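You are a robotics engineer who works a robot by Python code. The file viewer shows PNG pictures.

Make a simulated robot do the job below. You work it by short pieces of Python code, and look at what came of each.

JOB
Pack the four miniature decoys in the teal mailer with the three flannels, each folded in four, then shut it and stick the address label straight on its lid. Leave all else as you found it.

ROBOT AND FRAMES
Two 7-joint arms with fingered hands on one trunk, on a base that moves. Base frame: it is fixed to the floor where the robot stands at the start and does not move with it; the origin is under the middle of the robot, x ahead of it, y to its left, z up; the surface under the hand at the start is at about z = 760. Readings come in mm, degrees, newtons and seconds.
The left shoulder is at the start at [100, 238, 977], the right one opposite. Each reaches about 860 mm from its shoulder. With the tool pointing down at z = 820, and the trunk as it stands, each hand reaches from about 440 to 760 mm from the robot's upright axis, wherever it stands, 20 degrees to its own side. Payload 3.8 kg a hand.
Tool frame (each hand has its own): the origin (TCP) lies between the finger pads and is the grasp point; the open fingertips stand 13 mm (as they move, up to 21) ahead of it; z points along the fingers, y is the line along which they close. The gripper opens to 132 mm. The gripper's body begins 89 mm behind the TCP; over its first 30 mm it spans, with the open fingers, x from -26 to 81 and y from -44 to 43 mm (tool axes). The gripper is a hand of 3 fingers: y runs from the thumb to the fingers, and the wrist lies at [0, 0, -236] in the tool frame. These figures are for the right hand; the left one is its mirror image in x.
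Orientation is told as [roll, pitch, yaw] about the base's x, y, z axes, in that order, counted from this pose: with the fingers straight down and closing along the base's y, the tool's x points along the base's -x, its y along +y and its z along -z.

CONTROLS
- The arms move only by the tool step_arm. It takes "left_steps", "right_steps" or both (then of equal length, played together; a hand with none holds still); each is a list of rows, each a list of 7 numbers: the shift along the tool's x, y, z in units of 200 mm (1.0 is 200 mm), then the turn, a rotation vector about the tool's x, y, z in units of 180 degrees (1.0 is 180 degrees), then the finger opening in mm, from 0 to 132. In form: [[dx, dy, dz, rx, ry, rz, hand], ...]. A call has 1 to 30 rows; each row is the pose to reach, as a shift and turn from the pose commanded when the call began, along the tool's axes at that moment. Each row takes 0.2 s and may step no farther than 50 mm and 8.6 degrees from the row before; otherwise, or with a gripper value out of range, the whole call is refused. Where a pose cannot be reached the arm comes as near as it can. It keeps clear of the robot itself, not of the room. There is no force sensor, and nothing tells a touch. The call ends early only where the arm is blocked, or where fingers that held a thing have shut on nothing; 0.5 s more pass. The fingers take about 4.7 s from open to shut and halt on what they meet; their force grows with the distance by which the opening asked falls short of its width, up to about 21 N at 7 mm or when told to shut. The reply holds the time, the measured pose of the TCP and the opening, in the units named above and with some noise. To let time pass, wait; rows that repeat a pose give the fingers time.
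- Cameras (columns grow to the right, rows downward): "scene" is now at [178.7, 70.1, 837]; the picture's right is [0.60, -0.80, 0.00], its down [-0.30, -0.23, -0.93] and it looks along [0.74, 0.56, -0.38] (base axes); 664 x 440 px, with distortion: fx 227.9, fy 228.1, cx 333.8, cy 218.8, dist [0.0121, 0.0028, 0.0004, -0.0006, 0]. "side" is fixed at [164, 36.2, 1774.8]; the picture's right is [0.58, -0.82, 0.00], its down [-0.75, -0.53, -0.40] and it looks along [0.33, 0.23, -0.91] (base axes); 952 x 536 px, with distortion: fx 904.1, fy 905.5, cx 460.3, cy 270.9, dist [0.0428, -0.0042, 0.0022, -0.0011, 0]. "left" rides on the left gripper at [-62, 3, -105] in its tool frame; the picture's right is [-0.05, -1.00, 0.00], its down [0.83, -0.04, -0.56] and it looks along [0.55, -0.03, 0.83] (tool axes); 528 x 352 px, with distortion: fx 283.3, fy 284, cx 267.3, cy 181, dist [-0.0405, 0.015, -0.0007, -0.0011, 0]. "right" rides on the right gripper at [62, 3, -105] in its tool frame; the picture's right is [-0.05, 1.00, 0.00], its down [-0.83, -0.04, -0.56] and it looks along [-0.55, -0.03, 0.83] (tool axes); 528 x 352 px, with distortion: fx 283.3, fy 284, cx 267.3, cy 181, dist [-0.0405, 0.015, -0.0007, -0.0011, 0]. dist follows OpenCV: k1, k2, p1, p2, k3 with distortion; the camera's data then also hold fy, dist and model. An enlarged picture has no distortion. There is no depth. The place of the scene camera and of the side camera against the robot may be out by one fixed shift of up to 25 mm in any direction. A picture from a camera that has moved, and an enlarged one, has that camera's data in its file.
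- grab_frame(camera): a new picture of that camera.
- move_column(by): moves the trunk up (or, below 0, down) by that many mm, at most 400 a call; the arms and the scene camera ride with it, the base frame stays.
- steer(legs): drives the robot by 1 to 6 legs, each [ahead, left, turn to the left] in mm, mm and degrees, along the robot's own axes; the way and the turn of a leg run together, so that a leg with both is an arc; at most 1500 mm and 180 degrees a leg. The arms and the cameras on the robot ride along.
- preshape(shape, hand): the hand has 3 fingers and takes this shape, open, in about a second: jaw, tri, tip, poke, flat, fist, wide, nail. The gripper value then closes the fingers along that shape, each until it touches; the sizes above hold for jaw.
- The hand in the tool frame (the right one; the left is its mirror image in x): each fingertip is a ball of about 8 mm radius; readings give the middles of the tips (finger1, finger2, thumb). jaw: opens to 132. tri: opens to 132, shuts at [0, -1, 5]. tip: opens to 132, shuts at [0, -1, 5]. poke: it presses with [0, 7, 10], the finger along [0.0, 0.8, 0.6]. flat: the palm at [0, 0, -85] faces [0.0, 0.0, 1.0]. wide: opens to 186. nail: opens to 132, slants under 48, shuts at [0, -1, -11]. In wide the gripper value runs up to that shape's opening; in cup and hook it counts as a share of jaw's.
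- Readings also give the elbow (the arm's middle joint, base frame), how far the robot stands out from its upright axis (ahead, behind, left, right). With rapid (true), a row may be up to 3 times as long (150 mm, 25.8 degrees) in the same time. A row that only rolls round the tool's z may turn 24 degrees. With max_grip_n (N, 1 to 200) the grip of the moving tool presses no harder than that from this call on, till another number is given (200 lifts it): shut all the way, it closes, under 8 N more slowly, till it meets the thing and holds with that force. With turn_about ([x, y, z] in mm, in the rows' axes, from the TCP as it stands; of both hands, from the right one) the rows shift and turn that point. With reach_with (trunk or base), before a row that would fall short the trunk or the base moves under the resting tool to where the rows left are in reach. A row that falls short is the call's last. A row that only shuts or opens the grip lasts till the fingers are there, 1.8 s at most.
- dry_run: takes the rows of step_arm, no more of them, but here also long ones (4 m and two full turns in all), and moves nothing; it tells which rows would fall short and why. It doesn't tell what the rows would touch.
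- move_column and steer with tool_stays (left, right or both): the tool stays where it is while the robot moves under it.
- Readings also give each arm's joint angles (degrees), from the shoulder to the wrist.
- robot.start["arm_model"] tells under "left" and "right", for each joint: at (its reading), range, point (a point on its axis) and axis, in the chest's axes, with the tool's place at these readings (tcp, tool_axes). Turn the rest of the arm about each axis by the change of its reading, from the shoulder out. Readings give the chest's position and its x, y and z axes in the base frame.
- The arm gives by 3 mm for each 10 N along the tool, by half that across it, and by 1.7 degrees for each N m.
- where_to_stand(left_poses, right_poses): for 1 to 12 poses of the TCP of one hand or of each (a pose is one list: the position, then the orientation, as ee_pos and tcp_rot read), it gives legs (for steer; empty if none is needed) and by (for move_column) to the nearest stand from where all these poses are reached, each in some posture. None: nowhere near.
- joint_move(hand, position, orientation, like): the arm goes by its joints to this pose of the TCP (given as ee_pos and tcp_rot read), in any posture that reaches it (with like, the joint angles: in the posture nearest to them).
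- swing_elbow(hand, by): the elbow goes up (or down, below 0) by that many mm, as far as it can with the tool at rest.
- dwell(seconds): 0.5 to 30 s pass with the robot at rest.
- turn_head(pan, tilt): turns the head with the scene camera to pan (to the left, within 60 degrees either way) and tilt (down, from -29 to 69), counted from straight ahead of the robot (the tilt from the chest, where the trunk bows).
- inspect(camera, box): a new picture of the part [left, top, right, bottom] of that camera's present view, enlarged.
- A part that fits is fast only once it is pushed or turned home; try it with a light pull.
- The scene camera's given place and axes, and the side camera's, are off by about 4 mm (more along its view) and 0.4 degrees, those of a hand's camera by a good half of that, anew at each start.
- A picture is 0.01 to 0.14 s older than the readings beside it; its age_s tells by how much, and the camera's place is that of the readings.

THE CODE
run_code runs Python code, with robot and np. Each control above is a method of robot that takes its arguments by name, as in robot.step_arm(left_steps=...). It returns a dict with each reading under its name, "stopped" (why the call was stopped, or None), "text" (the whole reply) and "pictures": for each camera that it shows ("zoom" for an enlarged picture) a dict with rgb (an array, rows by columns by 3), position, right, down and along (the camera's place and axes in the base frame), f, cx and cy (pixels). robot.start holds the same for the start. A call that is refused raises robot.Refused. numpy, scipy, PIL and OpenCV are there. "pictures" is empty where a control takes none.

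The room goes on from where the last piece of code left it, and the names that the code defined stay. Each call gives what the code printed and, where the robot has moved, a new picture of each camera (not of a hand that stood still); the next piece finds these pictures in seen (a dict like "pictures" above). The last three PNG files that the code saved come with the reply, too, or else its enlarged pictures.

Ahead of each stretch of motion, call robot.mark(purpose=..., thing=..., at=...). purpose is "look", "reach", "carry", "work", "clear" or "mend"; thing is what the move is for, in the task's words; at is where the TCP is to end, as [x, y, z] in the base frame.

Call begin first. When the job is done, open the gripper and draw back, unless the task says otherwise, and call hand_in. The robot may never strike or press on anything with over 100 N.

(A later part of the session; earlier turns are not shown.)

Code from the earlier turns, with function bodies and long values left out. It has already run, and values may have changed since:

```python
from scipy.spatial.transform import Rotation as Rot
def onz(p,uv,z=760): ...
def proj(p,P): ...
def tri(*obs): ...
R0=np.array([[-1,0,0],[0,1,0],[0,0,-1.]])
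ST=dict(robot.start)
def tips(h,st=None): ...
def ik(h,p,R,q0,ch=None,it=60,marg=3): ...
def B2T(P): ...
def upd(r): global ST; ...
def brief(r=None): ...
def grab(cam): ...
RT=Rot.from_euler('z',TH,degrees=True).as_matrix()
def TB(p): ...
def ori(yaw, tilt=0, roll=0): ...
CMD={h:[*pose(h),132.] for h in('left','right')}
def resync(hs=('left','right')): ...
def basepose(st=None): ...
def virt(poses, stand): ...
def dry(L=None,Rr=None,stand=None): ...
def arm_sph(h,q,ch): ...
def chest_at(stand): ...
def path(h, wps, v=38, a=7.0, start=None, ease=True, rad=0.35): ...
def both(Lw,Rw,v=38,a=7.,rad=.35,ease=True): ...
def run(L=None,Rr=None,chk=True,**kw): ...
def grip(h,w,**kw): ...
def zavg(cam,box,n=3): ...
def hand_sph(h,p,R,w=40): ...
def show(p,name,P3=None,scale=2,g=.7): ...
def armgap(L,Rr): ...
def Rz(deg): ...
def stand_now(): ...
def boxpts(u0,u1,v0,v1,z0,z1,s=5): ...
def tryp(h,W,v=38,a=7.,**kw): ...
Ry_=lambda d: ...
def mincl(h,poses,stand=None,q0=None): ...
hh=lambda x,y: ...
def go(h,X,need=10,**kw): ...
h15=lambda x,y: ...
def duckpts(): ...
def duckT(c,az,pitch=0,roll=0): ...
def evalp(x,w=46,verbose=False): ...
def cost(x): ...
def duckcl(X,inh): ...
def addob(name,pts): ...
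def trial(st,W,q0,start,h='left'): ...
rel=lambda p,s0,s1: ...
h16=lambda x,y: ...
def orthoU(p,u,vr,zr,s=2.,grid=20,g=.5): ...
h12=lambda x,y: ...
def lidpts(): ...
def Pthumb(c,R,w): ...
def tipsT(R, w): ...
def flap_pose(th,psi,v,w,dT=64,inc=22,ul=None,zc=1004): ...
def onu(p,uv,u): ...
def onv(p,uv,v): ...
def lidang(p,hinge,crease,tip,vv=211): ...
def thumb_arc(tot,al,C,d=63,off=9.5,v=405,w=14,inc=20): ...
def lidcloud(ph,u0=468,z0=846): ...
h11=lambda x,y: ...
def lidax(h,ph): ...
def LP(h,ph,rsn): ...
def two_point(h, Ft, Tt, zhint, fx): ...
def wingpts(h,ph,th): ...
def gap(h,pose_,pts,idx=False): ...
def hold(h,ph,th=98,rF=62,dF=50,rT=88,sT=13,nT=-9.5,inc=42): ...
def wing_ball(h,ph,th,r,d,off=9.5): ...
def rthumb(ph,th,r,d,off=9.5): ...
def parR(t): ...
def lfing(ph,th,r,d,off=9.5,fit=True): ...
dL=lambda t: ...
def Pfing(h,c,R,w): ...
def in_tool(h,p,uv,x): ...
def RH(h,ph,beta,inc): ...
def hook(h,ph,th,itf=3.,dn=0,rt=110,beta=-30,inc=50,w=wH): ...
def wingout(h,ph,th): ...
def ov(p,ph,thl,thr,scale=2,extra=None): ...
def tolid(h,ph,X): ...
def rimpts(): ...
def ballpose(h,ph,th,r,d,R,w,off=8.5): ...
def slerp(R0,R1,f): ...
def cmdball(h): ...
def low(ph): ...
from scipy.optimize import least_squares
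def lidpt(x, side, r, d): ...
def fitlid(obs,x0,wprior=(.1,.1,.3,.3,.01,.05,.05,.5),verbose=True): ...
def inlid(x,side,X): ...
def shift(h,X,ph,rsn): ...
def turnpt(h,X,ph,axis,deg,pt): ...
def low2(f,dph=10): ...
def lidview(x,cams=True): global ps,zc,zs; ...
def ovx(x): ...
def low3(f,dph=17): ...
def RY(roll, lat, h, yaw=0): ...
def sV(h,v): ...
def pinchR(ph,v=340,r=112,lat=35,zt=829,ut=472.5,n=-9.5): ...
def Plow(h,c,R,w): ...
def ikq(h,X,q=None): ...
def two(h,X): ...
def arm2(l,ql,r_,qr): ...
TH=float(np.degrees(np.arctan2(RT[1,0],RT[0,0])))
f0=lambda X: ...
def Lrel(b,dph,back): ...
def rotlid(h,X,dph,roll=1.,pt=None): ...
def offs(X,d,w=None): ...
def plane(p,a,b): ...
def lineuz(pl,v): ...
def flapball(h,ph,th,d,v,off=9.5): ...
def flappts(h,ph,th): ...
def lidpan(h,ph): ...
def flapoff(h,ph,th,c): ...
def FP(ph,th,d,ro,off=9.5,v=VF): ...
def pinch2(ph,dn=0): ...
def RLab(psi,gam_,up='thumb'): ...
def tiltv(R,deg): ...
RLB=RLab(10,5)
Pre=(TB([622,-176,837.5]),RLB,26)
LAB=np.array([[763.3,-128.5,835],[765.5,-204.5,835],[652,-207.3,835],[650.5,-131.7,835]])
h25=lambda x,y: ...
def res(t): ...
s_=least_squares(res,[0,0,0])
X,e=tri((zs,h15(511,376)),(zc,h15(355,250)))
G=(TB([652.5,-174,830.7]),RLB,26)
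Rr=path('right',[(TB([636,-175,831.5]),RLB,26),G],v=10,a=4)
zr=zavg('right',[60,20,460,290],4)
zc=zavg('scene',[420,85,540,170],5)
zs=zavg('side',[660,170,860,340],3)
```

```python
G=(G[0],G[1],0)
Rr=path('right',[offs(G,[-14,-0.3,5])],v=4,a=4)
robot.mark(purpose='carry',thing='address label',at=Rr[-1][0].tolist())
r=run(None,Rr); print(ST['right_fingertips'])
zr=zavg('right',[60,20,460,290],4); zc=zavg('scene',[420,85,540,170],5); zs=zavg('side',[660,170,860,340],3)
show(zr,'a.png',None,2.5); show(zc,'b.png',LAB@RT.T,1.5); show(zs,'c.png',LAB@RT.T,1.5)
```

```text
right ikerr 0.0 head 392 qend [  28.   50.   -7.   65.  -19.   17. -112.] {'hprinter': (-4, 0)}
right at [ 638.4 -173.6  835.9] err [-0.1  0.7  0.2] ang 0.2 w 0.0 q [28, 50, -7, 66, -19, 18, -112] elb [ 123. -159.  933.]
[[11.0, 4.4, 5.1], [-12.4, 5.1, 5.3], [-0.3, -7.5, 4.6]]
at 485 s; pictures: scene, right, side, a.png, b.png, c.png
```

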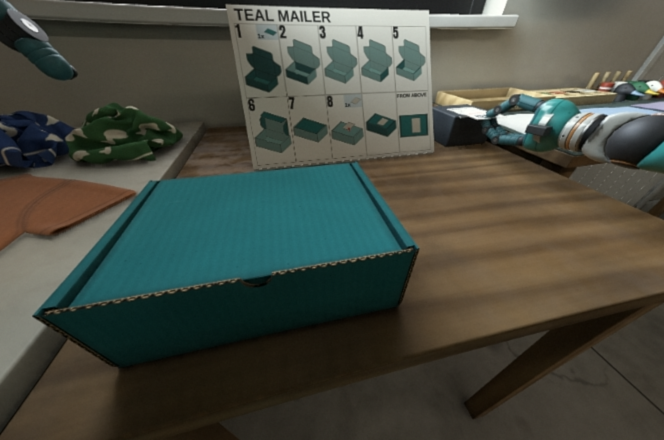

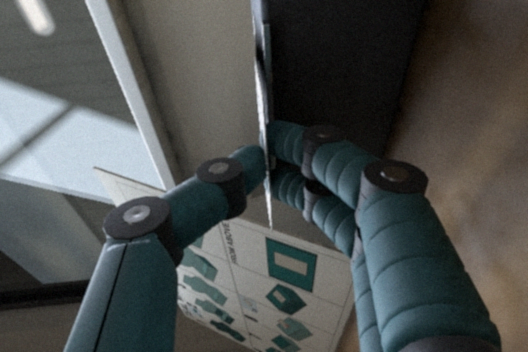

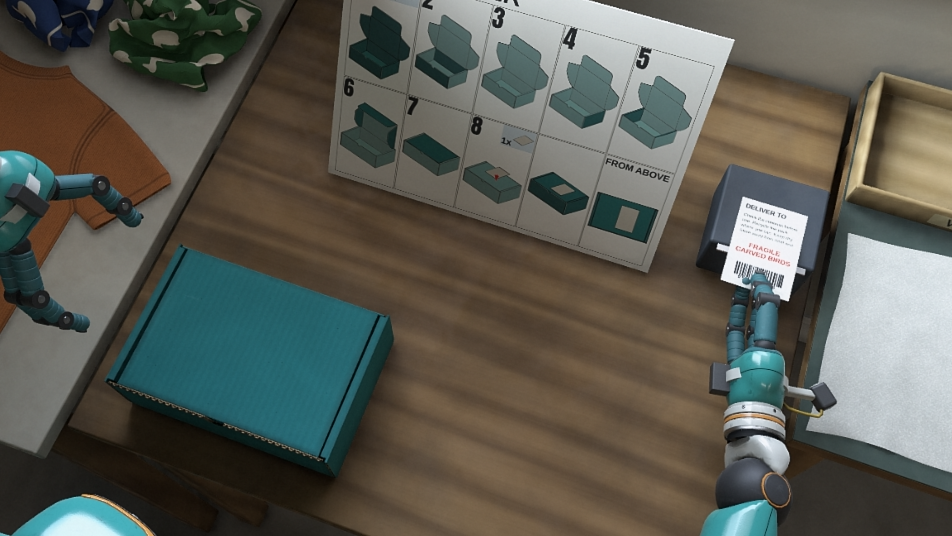

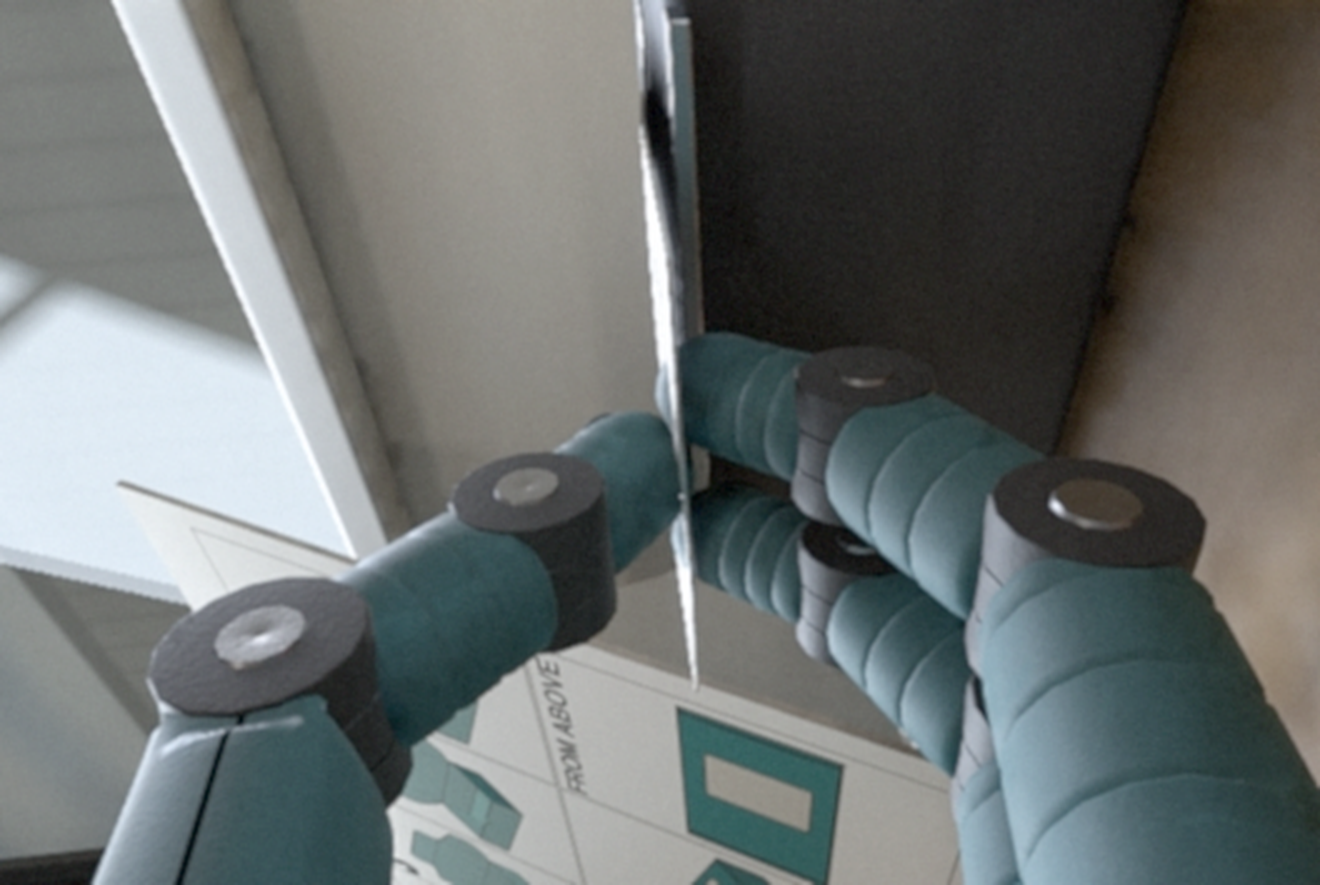

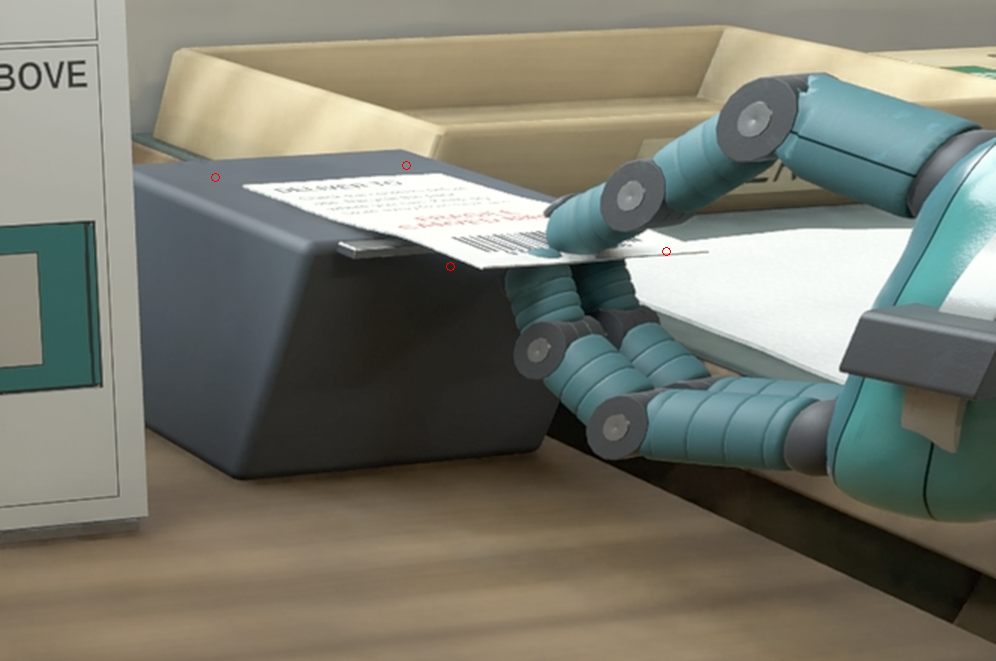

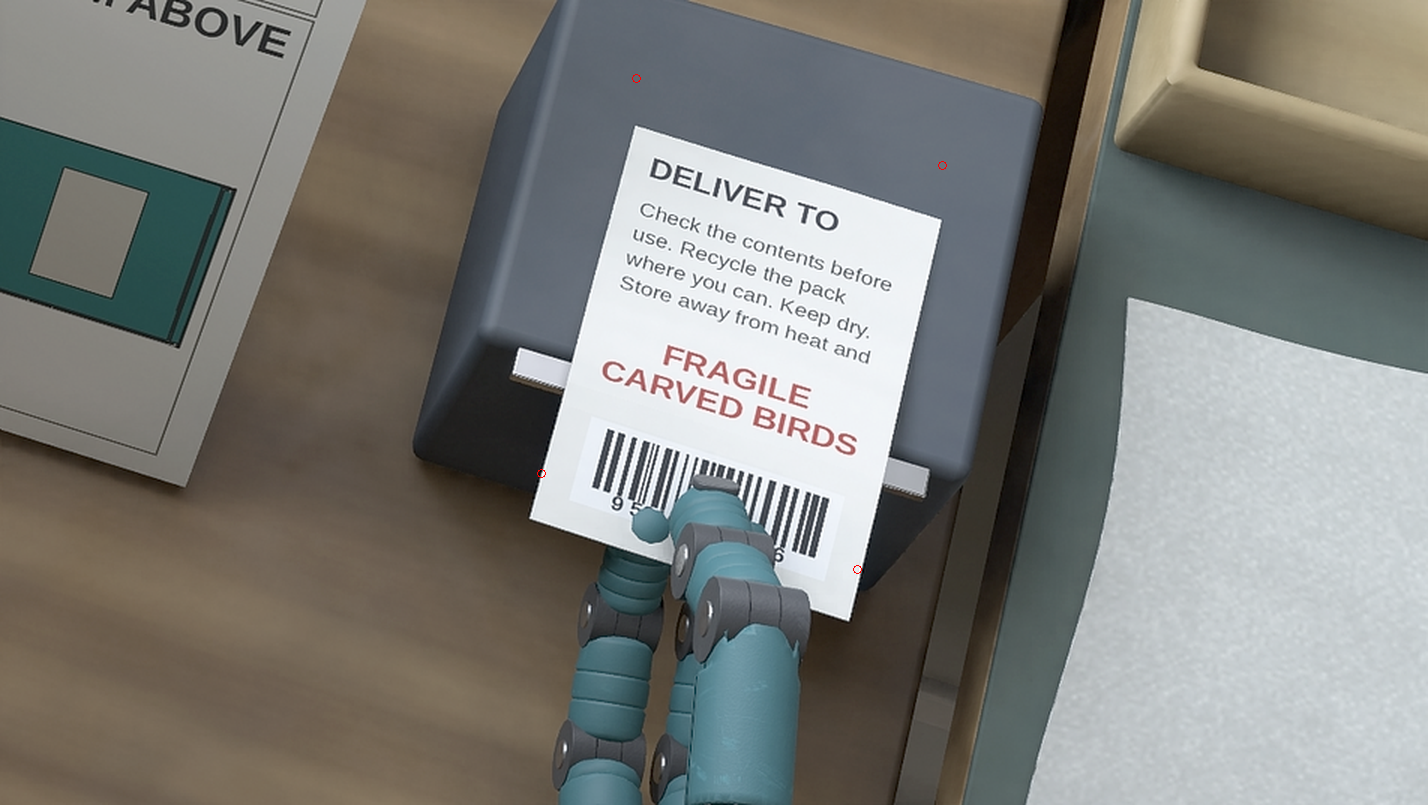

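```python
C0=tuple(CMD['right'])
Rr=path('right',[offs(C0,[-12,2,35]),offs(C0,[-55,35,105])],v=20,a=5)
robot.mark(purpose='carry',thing='address label',at=Rr[-1][0].tolist())
r=run(None,Rr); print(ST['right_fingertips'])
zr=zavg('right',[110,0,510,270],3); zc=zavg('scene',[410,30,560,140],5); zs=zavg('side',[630,110,900,340],3)
show(zr,'a.png',None,2.5); show(zc,'b.png',None,1.5); show(zs,'c.png',None,1.5)
```

```text
right ikerr 0.2 head 403 qend [  13.   66.   -3.   98.  -13.   -3. -103.] {'hprinter': (2, 0)}
right at [ 582.8 -138.8  941.1] err [-0.7  0.5  0.4] ang 0.3 w 0.0 q [13, 66, -3, 98, -14, -2, -102] elb [  57. -218.  996.]
[[11.0, 4.4, 5.1], [-11.6, 6.2, 3.7], [-0.3, -7.5, 4.6]]
at 487 s; pictures: scene, right, side, a.png, b.png, c.png
```

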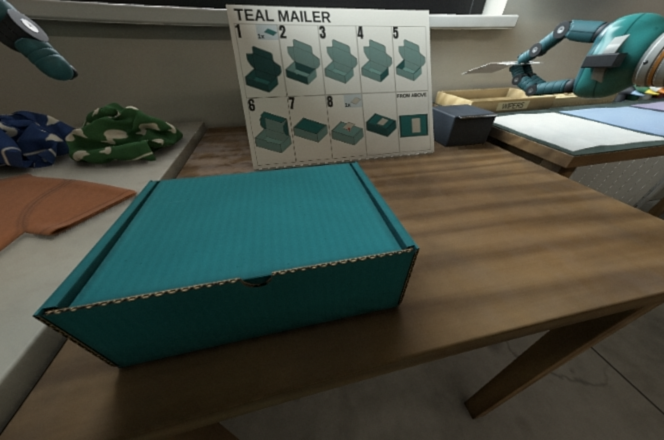

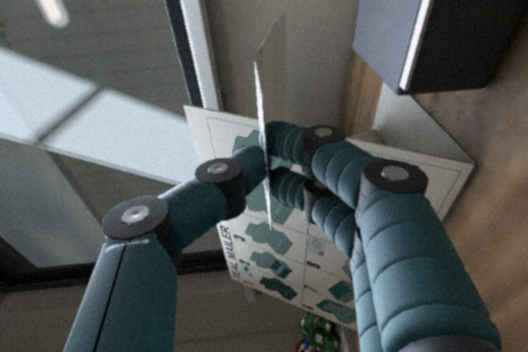

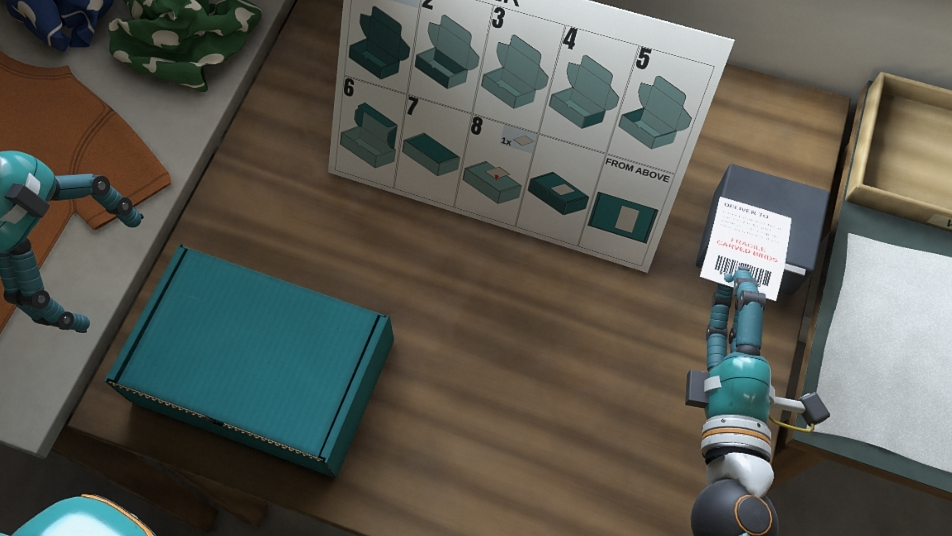

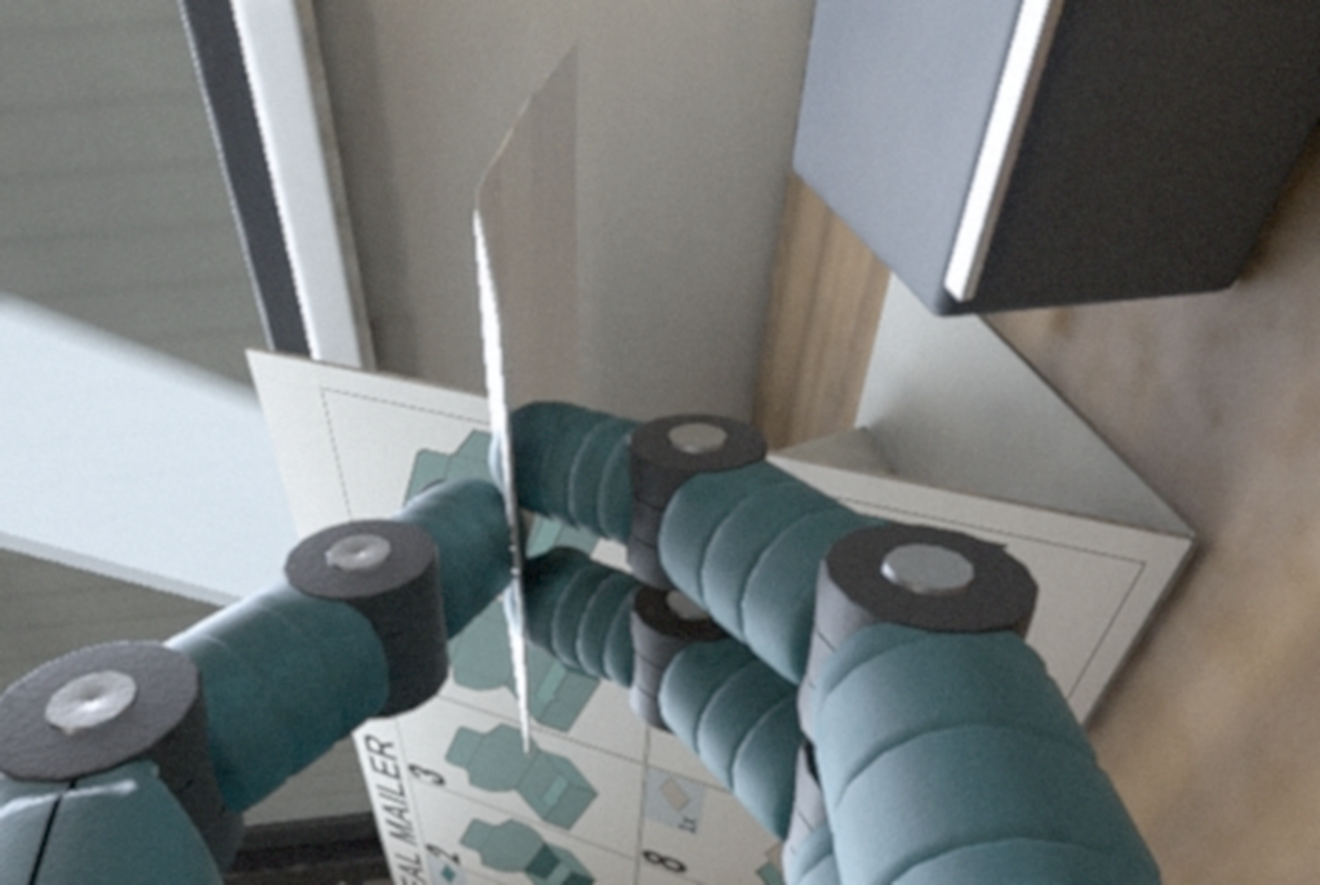

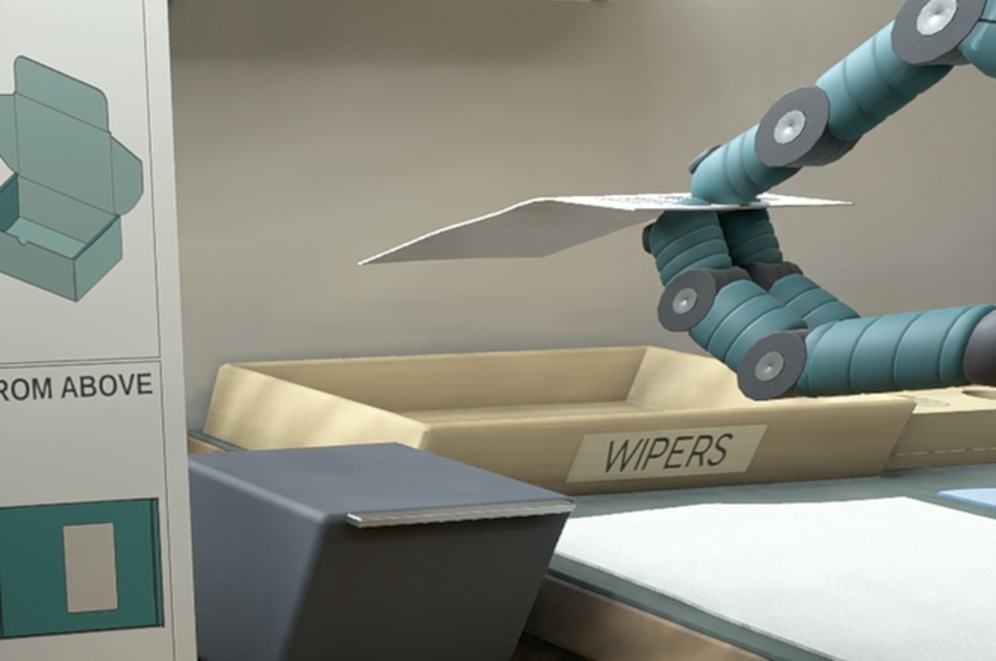

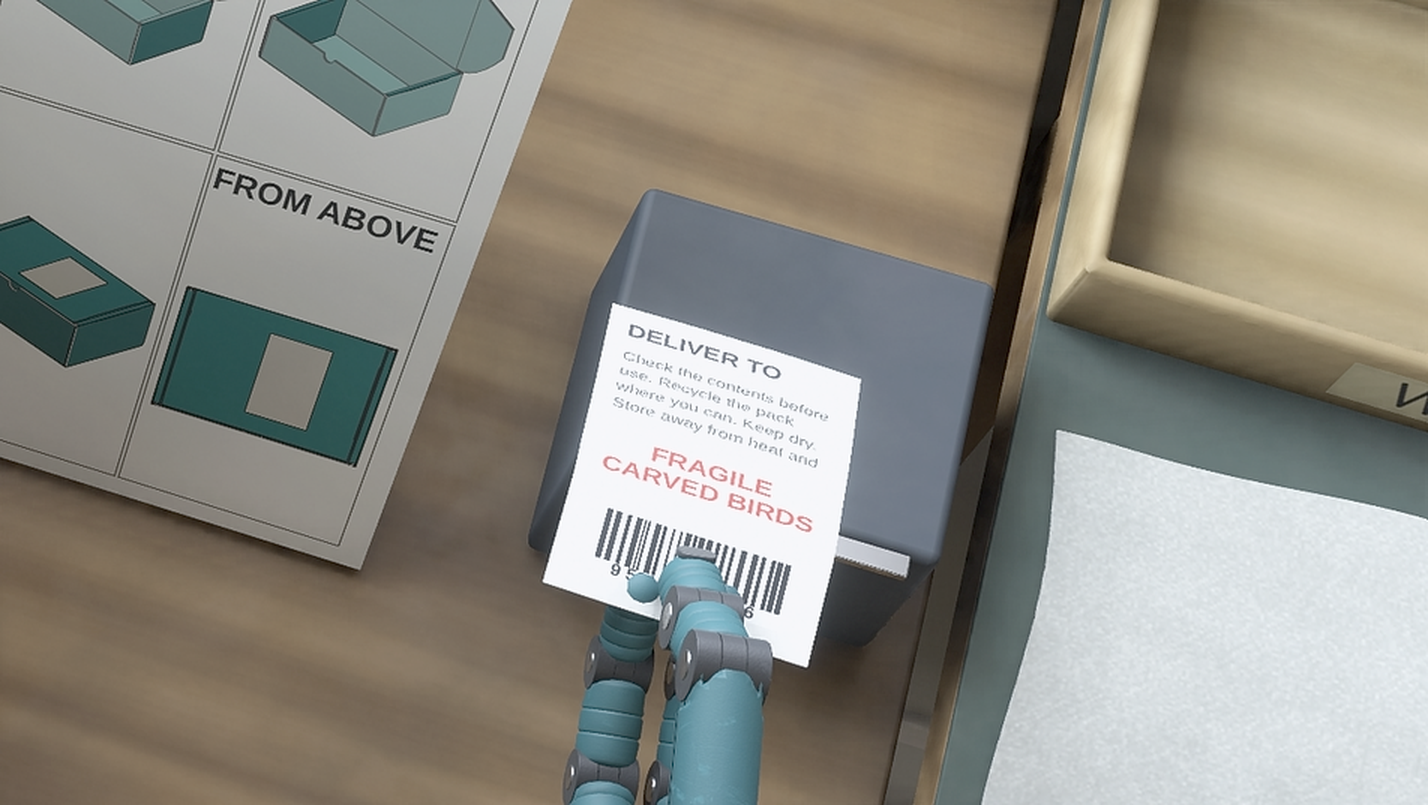

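```python
C={}
for nm,a,b in(('FL',(612,303),(359,264)),('FR',(861,379),(545,256)),('NR',(808,667),(853,204))):
    X,e=tri((zs,h15(*a)),(zc,h15(*b))); C[nm]=B2T(X); print(nm,C[nm].round(1),e)
C['NL']=B2T(onz(zs,h15(543,582),C['NR'][2])); print('NL',C['NL'].round(1),(proj(zc,TB(C['NL']))+.5)*1.5)
vL=lambda u: C['NL'][1]+(C['FL'][1]-C['NL'][1])*(u-C['NL'][0])/(C['FL'][0]-C['NL'][0])
for b in((535,199),(440,229)):
    X=onv(zc,h15(*b),C['NL'][1]); X=onv(zc,h15(*b),vL(X[0])); print('hinge',X.round(1))
yaw=lambda a,b: np.degrees(np.arctan2(b[1]-a[1],b[0]-a[0]))
print('long',yaw(C['NL'],C['FL']),yaw(C['NR'],C['FR']),'short',yaw(C['NR'],C['NL'])-90,yaw(C['FR'],C['FL'])-90)
print(np.round([B2T(t) for t in tips('right')],1))
zb=zavg('side',[80,220,420,500],3); show(zb,'a.png',None,1.5)
print(ST['stands out'],stand_now())
```

```text
FL [689.8 -96.3 917.4] [0.3, 0.3]
FR [ 689.6 -172.7  918.6] [0.2, 0.2]
NR [ 580.6 -172.5  942.2] [0.7, 0.7]
NL [579.6 -96.7 942.2] [[640.86343863 209.02774549]]
hinge [619.6 -96.6 941.7]
hinge [655.8 -96.4 930.9]
long 0.20456121530649804 -0.07271385339130249 short 0.7631399069543647 -0.19616589870773282
[[ 589.4 -148.8  936.3]
 [ 584.  -126.8  934.6]
 [ 587.9 -137.6  948.2]]
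[620.0, 280.0, 570.0, 600.0] (np.float64(-18.7), np.float64(315.1), -0.0)
at 487 s; pictures: a.png
```

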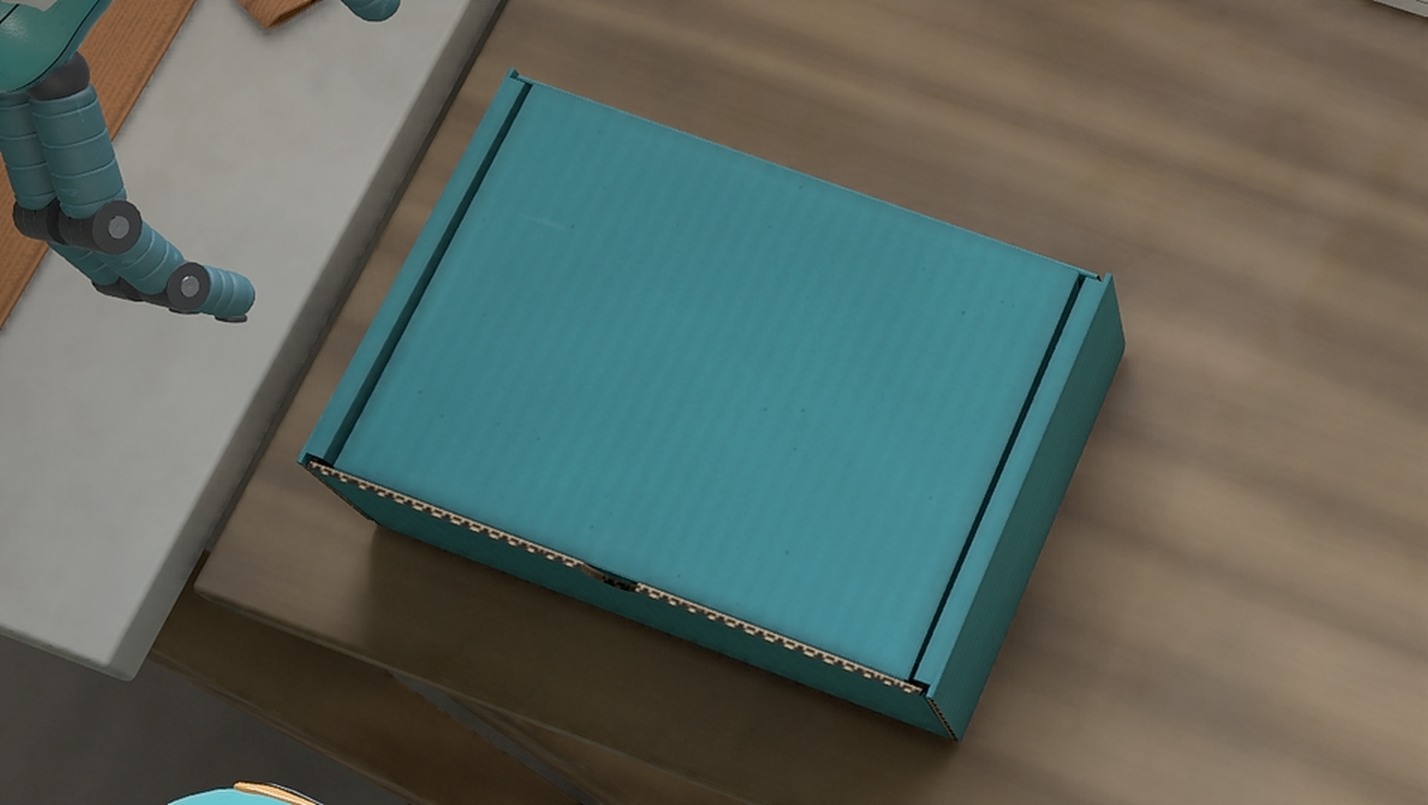

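```python
LID={nm:B2T(onz(zb,h15(*uv),z_)) for nm,uv,z_ in(('BL',(531,83),843),('BR',(1080,274),843),('FL',(333,468),841),('FR',(909,681),841))}
print({k:v.round(1).tolist() for k,v in LID.items()},'yaw',yaw(LID['FL'],LID['BL']),yaw(LID['FR'],LID['BR']),yaw(LID['BR'],LID['BL'])-90,yaw(LID['FR'],LID['FL'])-90,'centre',np.mean(list(LID.values()),0))
pR,RRn,_=CMD['right']
NE=RRn.T@(TB([580,-134.6,942])-TB([4,2,0])-pR); print('near edge in tool',NE.round(1))
def Plab(u,v,z,a,yw=0.3,w=0):   # near edge middle at (u,v,z), first strip pitched a deg
    R=RT@Rz(yw-0.1)@RT.T@tiltv(RRn,a); return (TB([u,v,z])-R@NE,R,w)
VL=310; UF=437
RP=[Plab(UF-103,VL,910,12),Plab(UF-103,VL,888,12),Plab(UF-106.5,VL,875,28),Plab(UF-135,VL-10,900,28)]
def Ldab(u,z=845,tilt=0,w=34): return (TB([u,VL,z+13]),ori(0,tilt),w)
LPs=[Ldab(418,900),Ldab(418),Ldab(342)]
def pl(X): 
    return [list(map(float,np.r_[p_,Rot.from_matrix(R_@R0.T).as_euler('xyz',degrees=True)])) for p_,R_,w_ in X]
w_=robot.where_to_stand(left_poses=pl(LPs),right_poses=pl(RP)); print({k:v for k,v in w_.items() if k in('legs','by','text')} if w_ else None)
for stand in((-130,315,0),(-160,315,0),(-160,315,-10),(-160,380,-10),(-130,380,-10),(-130,430,-15),(-190,315,-12),(-160,420,-20)):
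    ch=chest_at(stand); q=np.array(ST['right_joint angles'],float); M=virt([tuple(CMD['right'])],stand_now())[0]
    b,Rb=basepose(); Q=Rz(stand[2]+TH)@Rb.T; st0=(TB([stand[0],stand[1],0])+Q@(pR-b),Q@RRn,0)
    X=path('right',RP,v=30,a=6,start=st0); em=0; hd=1e9; q4=0
    for p_,R_,w__ in X:
        q,e=ik('right',p_,R_,q,ch,marg=1); em=max(em,e); A=np.vstack([arm_sph('right',q,ch)[6:],hand_sph('right',p_,R_,0)]); hc=ch[0]+ch[1]@np.array([150,0,-70.]); hd=min(hd,(np.linalg.norm(A[:,:3]-hc,axis=1)-A[:,3]).min()); q4=max(q4,q[3])
    ql=np.array(ST['left_joint angles'],float); pl_,Rl_,_=CMD['left']; el=0; q4l=180
    XL=path('left',LPs,v=30,a=6,start=(TB([stand[0],stand[1],0])+Q@(pl_-b),Q@Rl_,34))
    for p_,R_,w__ in XL: ql,e=ik('left',p_,R_,ql,ch,marg=1); el=max(el,e); q4l=min(q4l,ql[3])
    print(stand,'R',q.round(0),'e %.1f head %.0f q4max %.0f'%(em,hd,q4),'L',ql.round(0),'e %.1f q4min %.0f'%(el,q4l),'|',dry(None,X[-28:],stand)['text'][:110].replace('\n',' '))
```

```text
{'BL': [462.4, 442.1, 843.0], 'BR': [462.9, 209.9, 843.0], 'FL': [297.5, 439.3, 841.0], 'FR': [299.0, 208.4, 841.0]} yaw 0.9581473682005677 0.5244384163359951 0.11670359339490233 0.36956171516433756 centre [380.42686917 324.93965401 842.        ]
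near edge in tool [-4.  -0.7 -7. ]
{'text': 'legs: [[-75.0, -75.0, 0.0]]\nby: -100.0', 'legs': [[-75.0, -75.0, 0.0]], 'by': -100.0}
(-130, 315, 0) R [  37.   16.  -47.  135.  -17.  -95. -131.] e 0.2 head 83 q4max 135 L [102.  34. -81.  91. -91.  81. -12.] e 0.2 q4min 70 | every row is in reach right fingertips at the last pose, as now bent (base frame): [[334.0, 386.0, 888.0], [32
(-160, 315, 0) R [  41.   19.  -45.  131.  -12.  -93. -128.] e 0.2 head 109 q4max 131 L [102.  32. -81.  83. -91.  81. -18.] e 0.2 q4min 58 | every row is in reach right fingertips at the last pose, as now bent (base frame): [[363.0, 394.0, 888.0], [35
(-160, 315, -10) R [  48.   14.  -50.  124.   -8.  -88. -129.] e 0.2 head 104 q4max 129 L [ 98.  46. -80.  95. -92.  81. -10.] e 0.2 q4min 75 | every row is in reach right fingertips at the last pose, as now bent (base frame): [[340.0, 473.0, 888.0], [32
(-160, 380, -10) R [  47.   27.  -46.  130.   -1.  -85. -127.] e 0.1 head 132 q4max 130 L [101.  36. -81.  85. -91.  81.  -9.] e 0.3 q4min 63 | every row is in reach right fingertips at the last pose, as now bent (base frame): [[367.0, 414.0, 888.0], [35
(-130, 380, -10) R [  42.   25.  -47.  135.   -4.  -88. -129.] e 0.1 head 108 q4max 135 L [101.  37. -81.  92. -91.  81.  -3.] e 0.2 q4min 73 | every row is in reach right fingertips at the last pose, as now bent (base frame): [[340.0, 401.0, 888.0], [32
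(-130, 430, -15) R [  46.   34.  -47.  135.    5.  -81. -126.] e 0.1 head 138 q4max 135 L [101.  35. -81.  88. -91.  81.  -0.] e 0.2 q4min 70 | every row is in reach right fingertips at the last pose, as now bent (base frame): [[354.0, 396.0, 888.0], [33
(-190, 315, -12) R [  53.   14.  -50.  117.   -4.  -84. -128.] e 0.1 head 129 q4max 126 L [ 97.  48. -79.  90. -91.  81. -15.] e 0.2 q4min 68 | every row is in reach right fingertips at the last pose, as now bent (base frame): [[360.0, 502.0, 888.0], [34
(-160, 420, -20) R [  54.   29.  -51.  125.    8.  -76. -126.] e 0.1 head 147 q4max 127 L [ 99.  43. -80.  90. -91.  81.  -2.] e 0.2 q4min 71 | every row is in reach right fingertips at the last pose, as now bent (base frame): [[363.0, 461.0, 888.0], [34
at 487 s; pictures: scene, side
```

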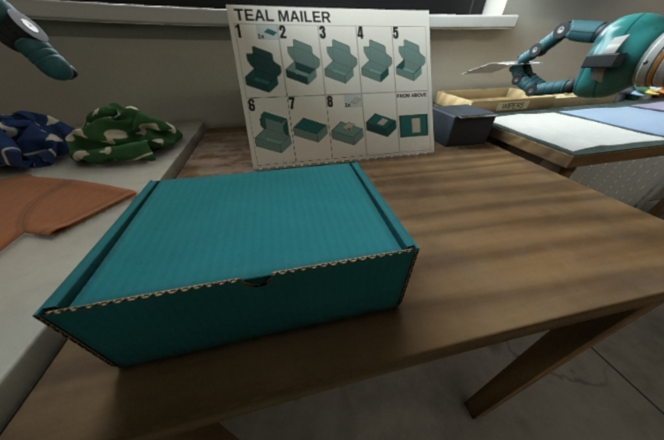

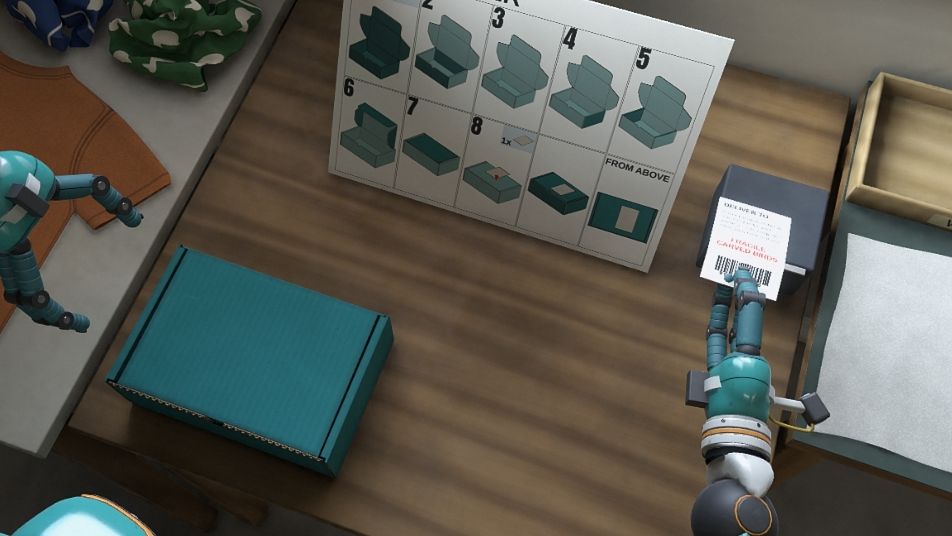

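```python
robot.mark(purpose='carry',thing='address label',at=RP[0][0].tolist())
r=upd(robot.steer(legs=[[-135,0,0]])); print(r['stopped'],stand_now())
resync(['left','right']); CMD['right'][2]=0; CMD['left'][2]=100; brief()
ok=r['stopped'] is None and stand_now()[0]<-140
if ok:
    RP[0]=Plab(UF-103,VL,908,12,0.45)
    C0=tuple(CMD['right'])
    Rw=[(TB([375,110,940]),slerp(C0[1],RP[0][1],.55),0),(RP[0][0]+TB([0,-25,12]),RP[0][1],0),RP[0]]
    Lwait=(TB([420,425,925]),ori(0),34); L0=tuple(CMD['left'])
    Lw=[(TB([330,450,960]),slerp(L0[1],Lwait[1],.5),34),(TB([405,432,935]),slerp(L0[1],Lwait[1],.92),34),Lwait]
    L,Rr=both(Lw,Rw,v=30,a=7); print(len(L)); armgap(L,Rr)
    r=run(L,Rr); print(ST['right_fingertips'])
    zs=zavg('side',[80,220,420,500],3); pl_=grab('left'); pr_=grab('right')
    show(zs,'a.png',None,1.5); show(pl_,'b.png',None,2); show(pr_,'c.png',None,2)
```

```text
None (np.float64(-151.0), np.float64(315.4), -0.2)
left T [240.3 454.8 964.8] rot [0.0, 25.0, 105.0] w 99.4 tip q [92.8, 82.4, -68.7, 126.4, -71.4, 62.8, 62.6] elbT [  92.  814. 1199.]
right T [ 447.7 -139.1  941. ] rot [-85.0, 0.0, 115.0] w 0.0 tip q [13.1, 65.9, -3.4, 98.3, -14.1, -2.6, -101.5] elbT [ -79. -218.  997.]
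t 489.3 base [-227.5, 265.6, 14.8] chest [-213.9, 268.8, 1143.4] [0.9225, 0.2425, -0.3004] stopped None
17
arm gap (92, 16) pinch distance [611, 578, 544, 511, 478, 445, 413, 380, 347, 315, 282, 250, 220, 191, 166, 149, 143]
left ikerr 0.2 head 249 qend [103.  45. -76.  76. -87.  88. -37.] {}
right ikerr 0.2 head 116 qend [  40.   22.  -51.  125.  -29.  -78. -122.] {'hbox': (22, 16)}
left at [419.5 424.5 925.5] err [-0.5 -0.5  0.5] ang 0.1 w 33.0 q [102, 45, -74, 76, -87, 89, -37] elb [ 217.  646. 1166.]
right at [340.5 307.4 905.9] err [-0.6  0.   0.7] ang 0.4 w 0.0 q [41, 22, -52, 125, -30, -78, -121] elb [ 42.   0. 858.]
[[11.0, 4.4, 5.1], [-11.6, 6.2, 3.7], [-0.3, -7.5, 4.6]]
at 493 s; pictures: scene, right, left, side, a.png, b.png, c.png
```

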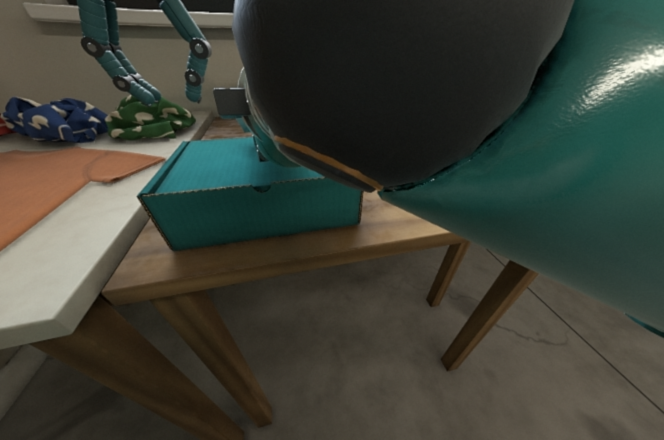

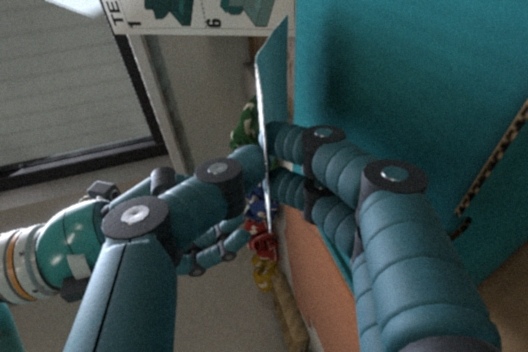

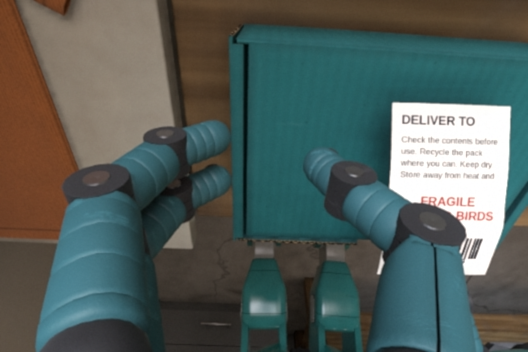

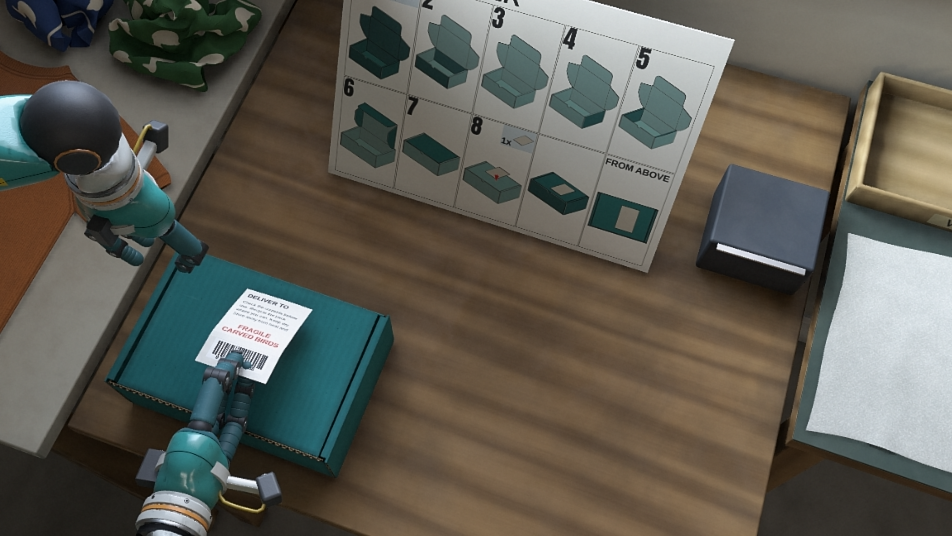

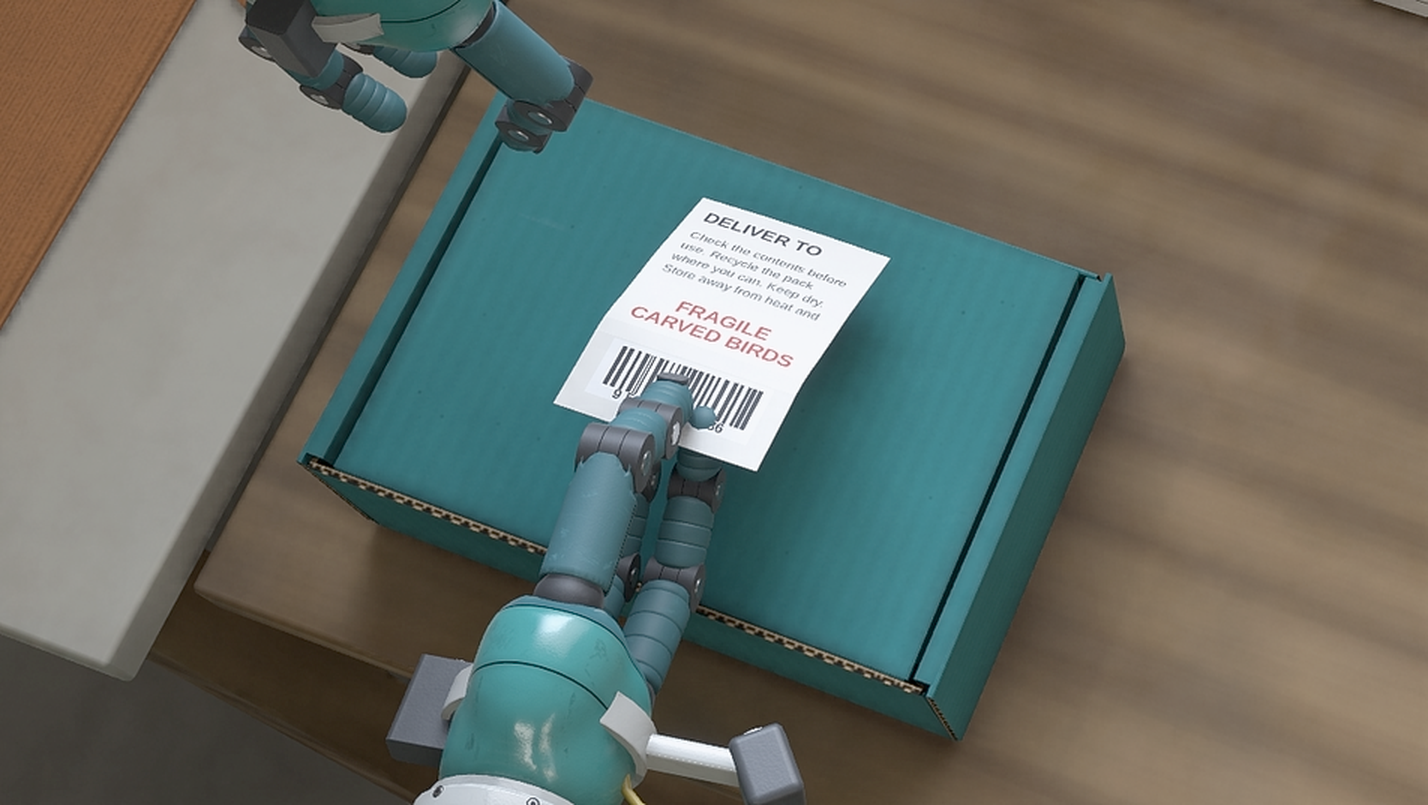

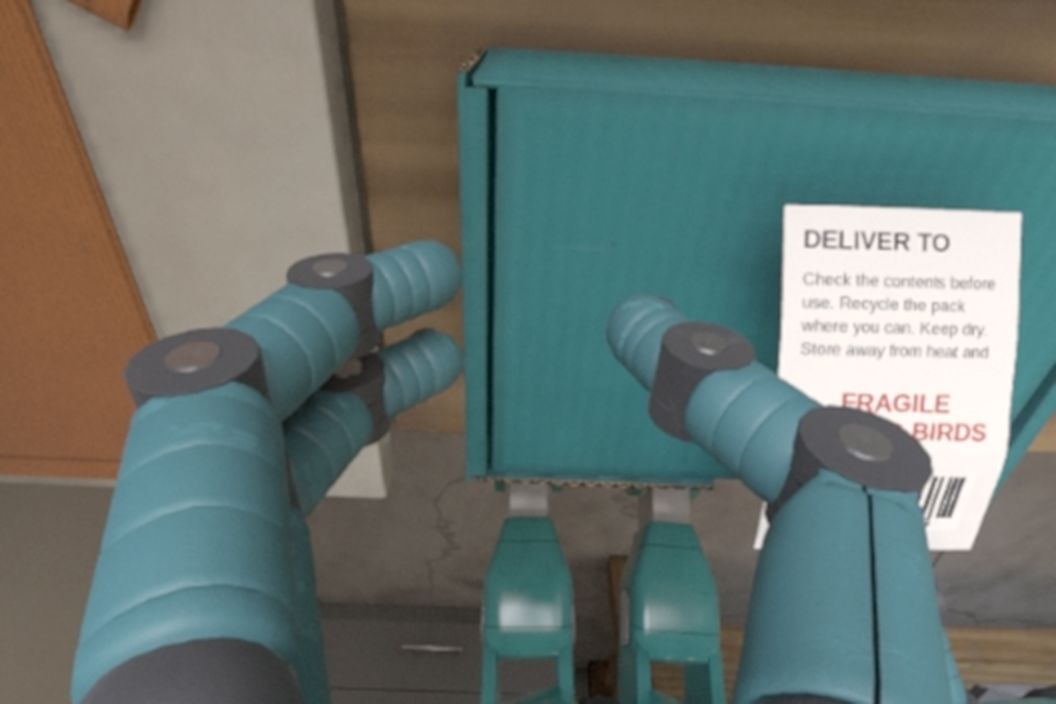

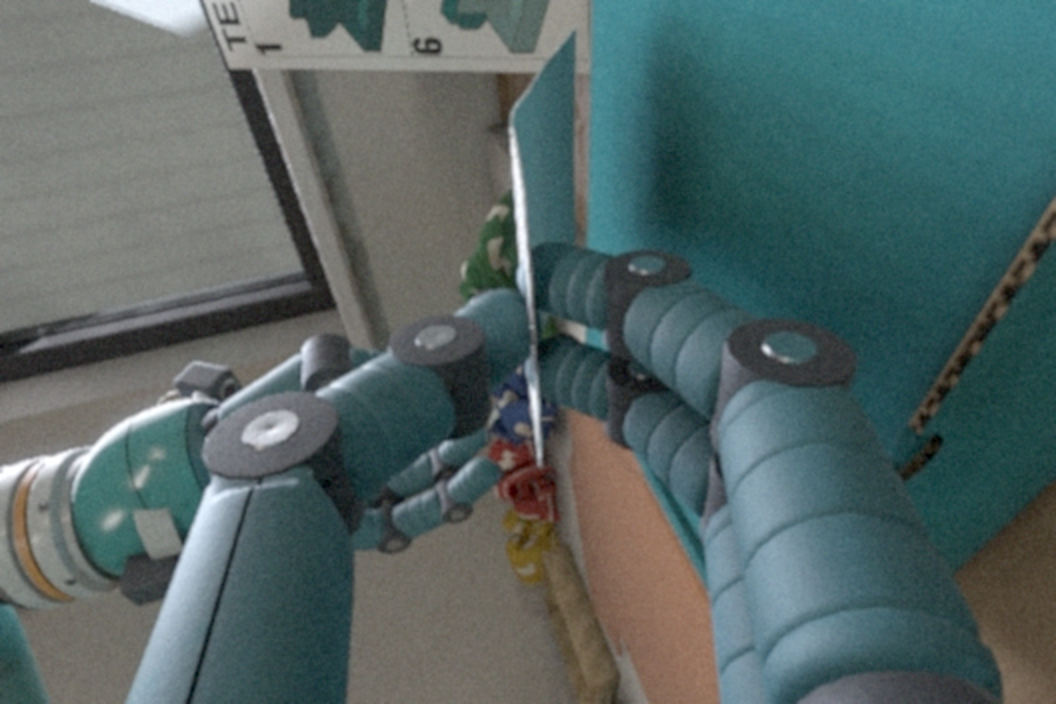

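```python
def offcam(p,pairs):
    s_=least_squares(lambda t:(proj(p,(np.array([a for a,b in pairs])+t)@RT.T)-np.array([b for a,b in pairs])).ravel(),[0,0,0]); return s_.x,s_.fun
oL,f_=offcam(pl_,[(LID['BL'],hh(497,90)),(LID['FL'],hh(493,474)),(np.array([465.5,451.5,760]),hh(487,49))][:2]); print('left frame offset',oL.round(1),f_.round(1))
C={}
for nm,a,b in(('FL',(703,197),(785,205)),('FR',(890,259),(1021,213)),('NL',(554,403),(754,549)),('NR',(757,471),(971,549))):
    X,e=tri((zs,h15(*a)),(pl_,hh(*b))); C[nm]=B2T(X); print(nm,C[nm].round(1),e)
print('long',yaw(C['NL'],C['FL']),yaw(C['NR'],C['FR']),'short',yaw(C['NR'],C['NL'])-90,yaw(C['FR'],C['FL'])-90)
for nm,a,b in(('FR',(890,259),(576,31)),('NL',(554,403),(541,470))):
    X,e=tri((zs,h15(*a)),(pr_,hh(*b))); print('side+right',nm,B2T(X).round(1),e)
for nm,a,b,zz in(('far',(703,197),(890,259),862),('near',(554,403),(757,471),908)):
    A,B=B2T(onz(zs,h15(*a),zz)),B2T(onz(zs,h15(*b),zz)); print(nm,A.round(1),B.round(1),'yaw %.2f len %.1f'%(yaw(B,A)-90,np.linalg.norm(A-B)))
A,B=B2T(onz(pl_,hh(785,205),865)),B2T(onz(pl_,hh(1021,213),865)); A2,B2=B2T(onz(pl_,hh(497,90),846)),B2T(onz(pl_,hh(1055,117),846)); print('left cam: far edge yaw %.2f, hinge yaw %.2f'%(yaw(B,A)-90,yaw(B2,A2)-90),A.round(1),A2.round(1))
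# lid height in the right hand's frame: back edge and front rim
print(lineuz([plane(pr_,hh(591,20),hh(589,240)),plane(zs,h15(600,106),h15(1080,274))],300),lineuz([plane(pr_,hh(1050,210),hh(918,425)),plane(zs,h15(700,612),h15(915,689))],290))
```

```text
left frame offset [-4.7 -3.7  0. ] [-1.1  0.   1.7 -0. ]
FL [434.7 349.1 866.2] [0.3, 0.3]
FR [436.4 273.6 865. ] [0.4, 0.4]
NL [333.6 346.1 912.2] [0.3, 0.3]
NR [335.8 270.5 911.8] [0.4, 0.4]
long 1.692748783421813 1.7551544814182685 short 1.6261843505724443 1.3417610694667133
side+right FR [438.4 274.5 859.8] [0.5, 0.5]
side+right NL [334.8 348.5 906.1] [0.3, 0.3]
far [436.2 350.5 862. ] [437.7 274.3 862. ] yaw 1.12 len 76.2
near [334.6 347.6 908. ] [336.8 271.4 908. ] yaw 1.66 len 76.2
left cam: far edge yaw 1.59, hinge yaw 0.97 [434.  348.7 865. ] [458.2 437.6 846. ]
[462.4 844.5] [295.4 842.8]
at 493 s; pictures: none, as the robot has not moved
```

```python
YW=-0.55; VL=309.3
W=[Plab(UF-103,VL,897,12,YW),Plab(UF-103,VL,887,12.5,YW),Plab(UF-105.3,VL,881,20,YW),Plab(UF-106.6,VL,875.5,28,YW)]
def lidcl(h,X,z=844):
    S=hand_sph(h,*X); T=B2T(S[:,:3]); m=(T[:,0]>295-S[:,3]*.7); return round(float((T[m,2]-S[m,3]).min()-z),1)
Rr=path('right',W,v=6,a=3); print(len(Rr),[lidcl('right',x) for x in Rr])
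if min(lidcl('right',x) for x in Rr)>2:
    robot.mark(purpose='carry',thing='address label',at=Rr[-1][0].tolist())
    r=run(None,Rr); print(ST['right_fingertips'])
    zs=zavg('side',[80,220,420,500],3); pl_=grab('left'); pr_=grab('right')
    show(zs,'a.png',None,1.5); show(pl_,'b.png',None,2); show(pr_,'c.png',None,2)
```

```text
10 [18.7, 12.9, 7.2, 2.1, 1.0, 1.0, 2.0, 1.8, 1.2, 0.8]
at 493 s; pictures: none, as the robot has not moved
```

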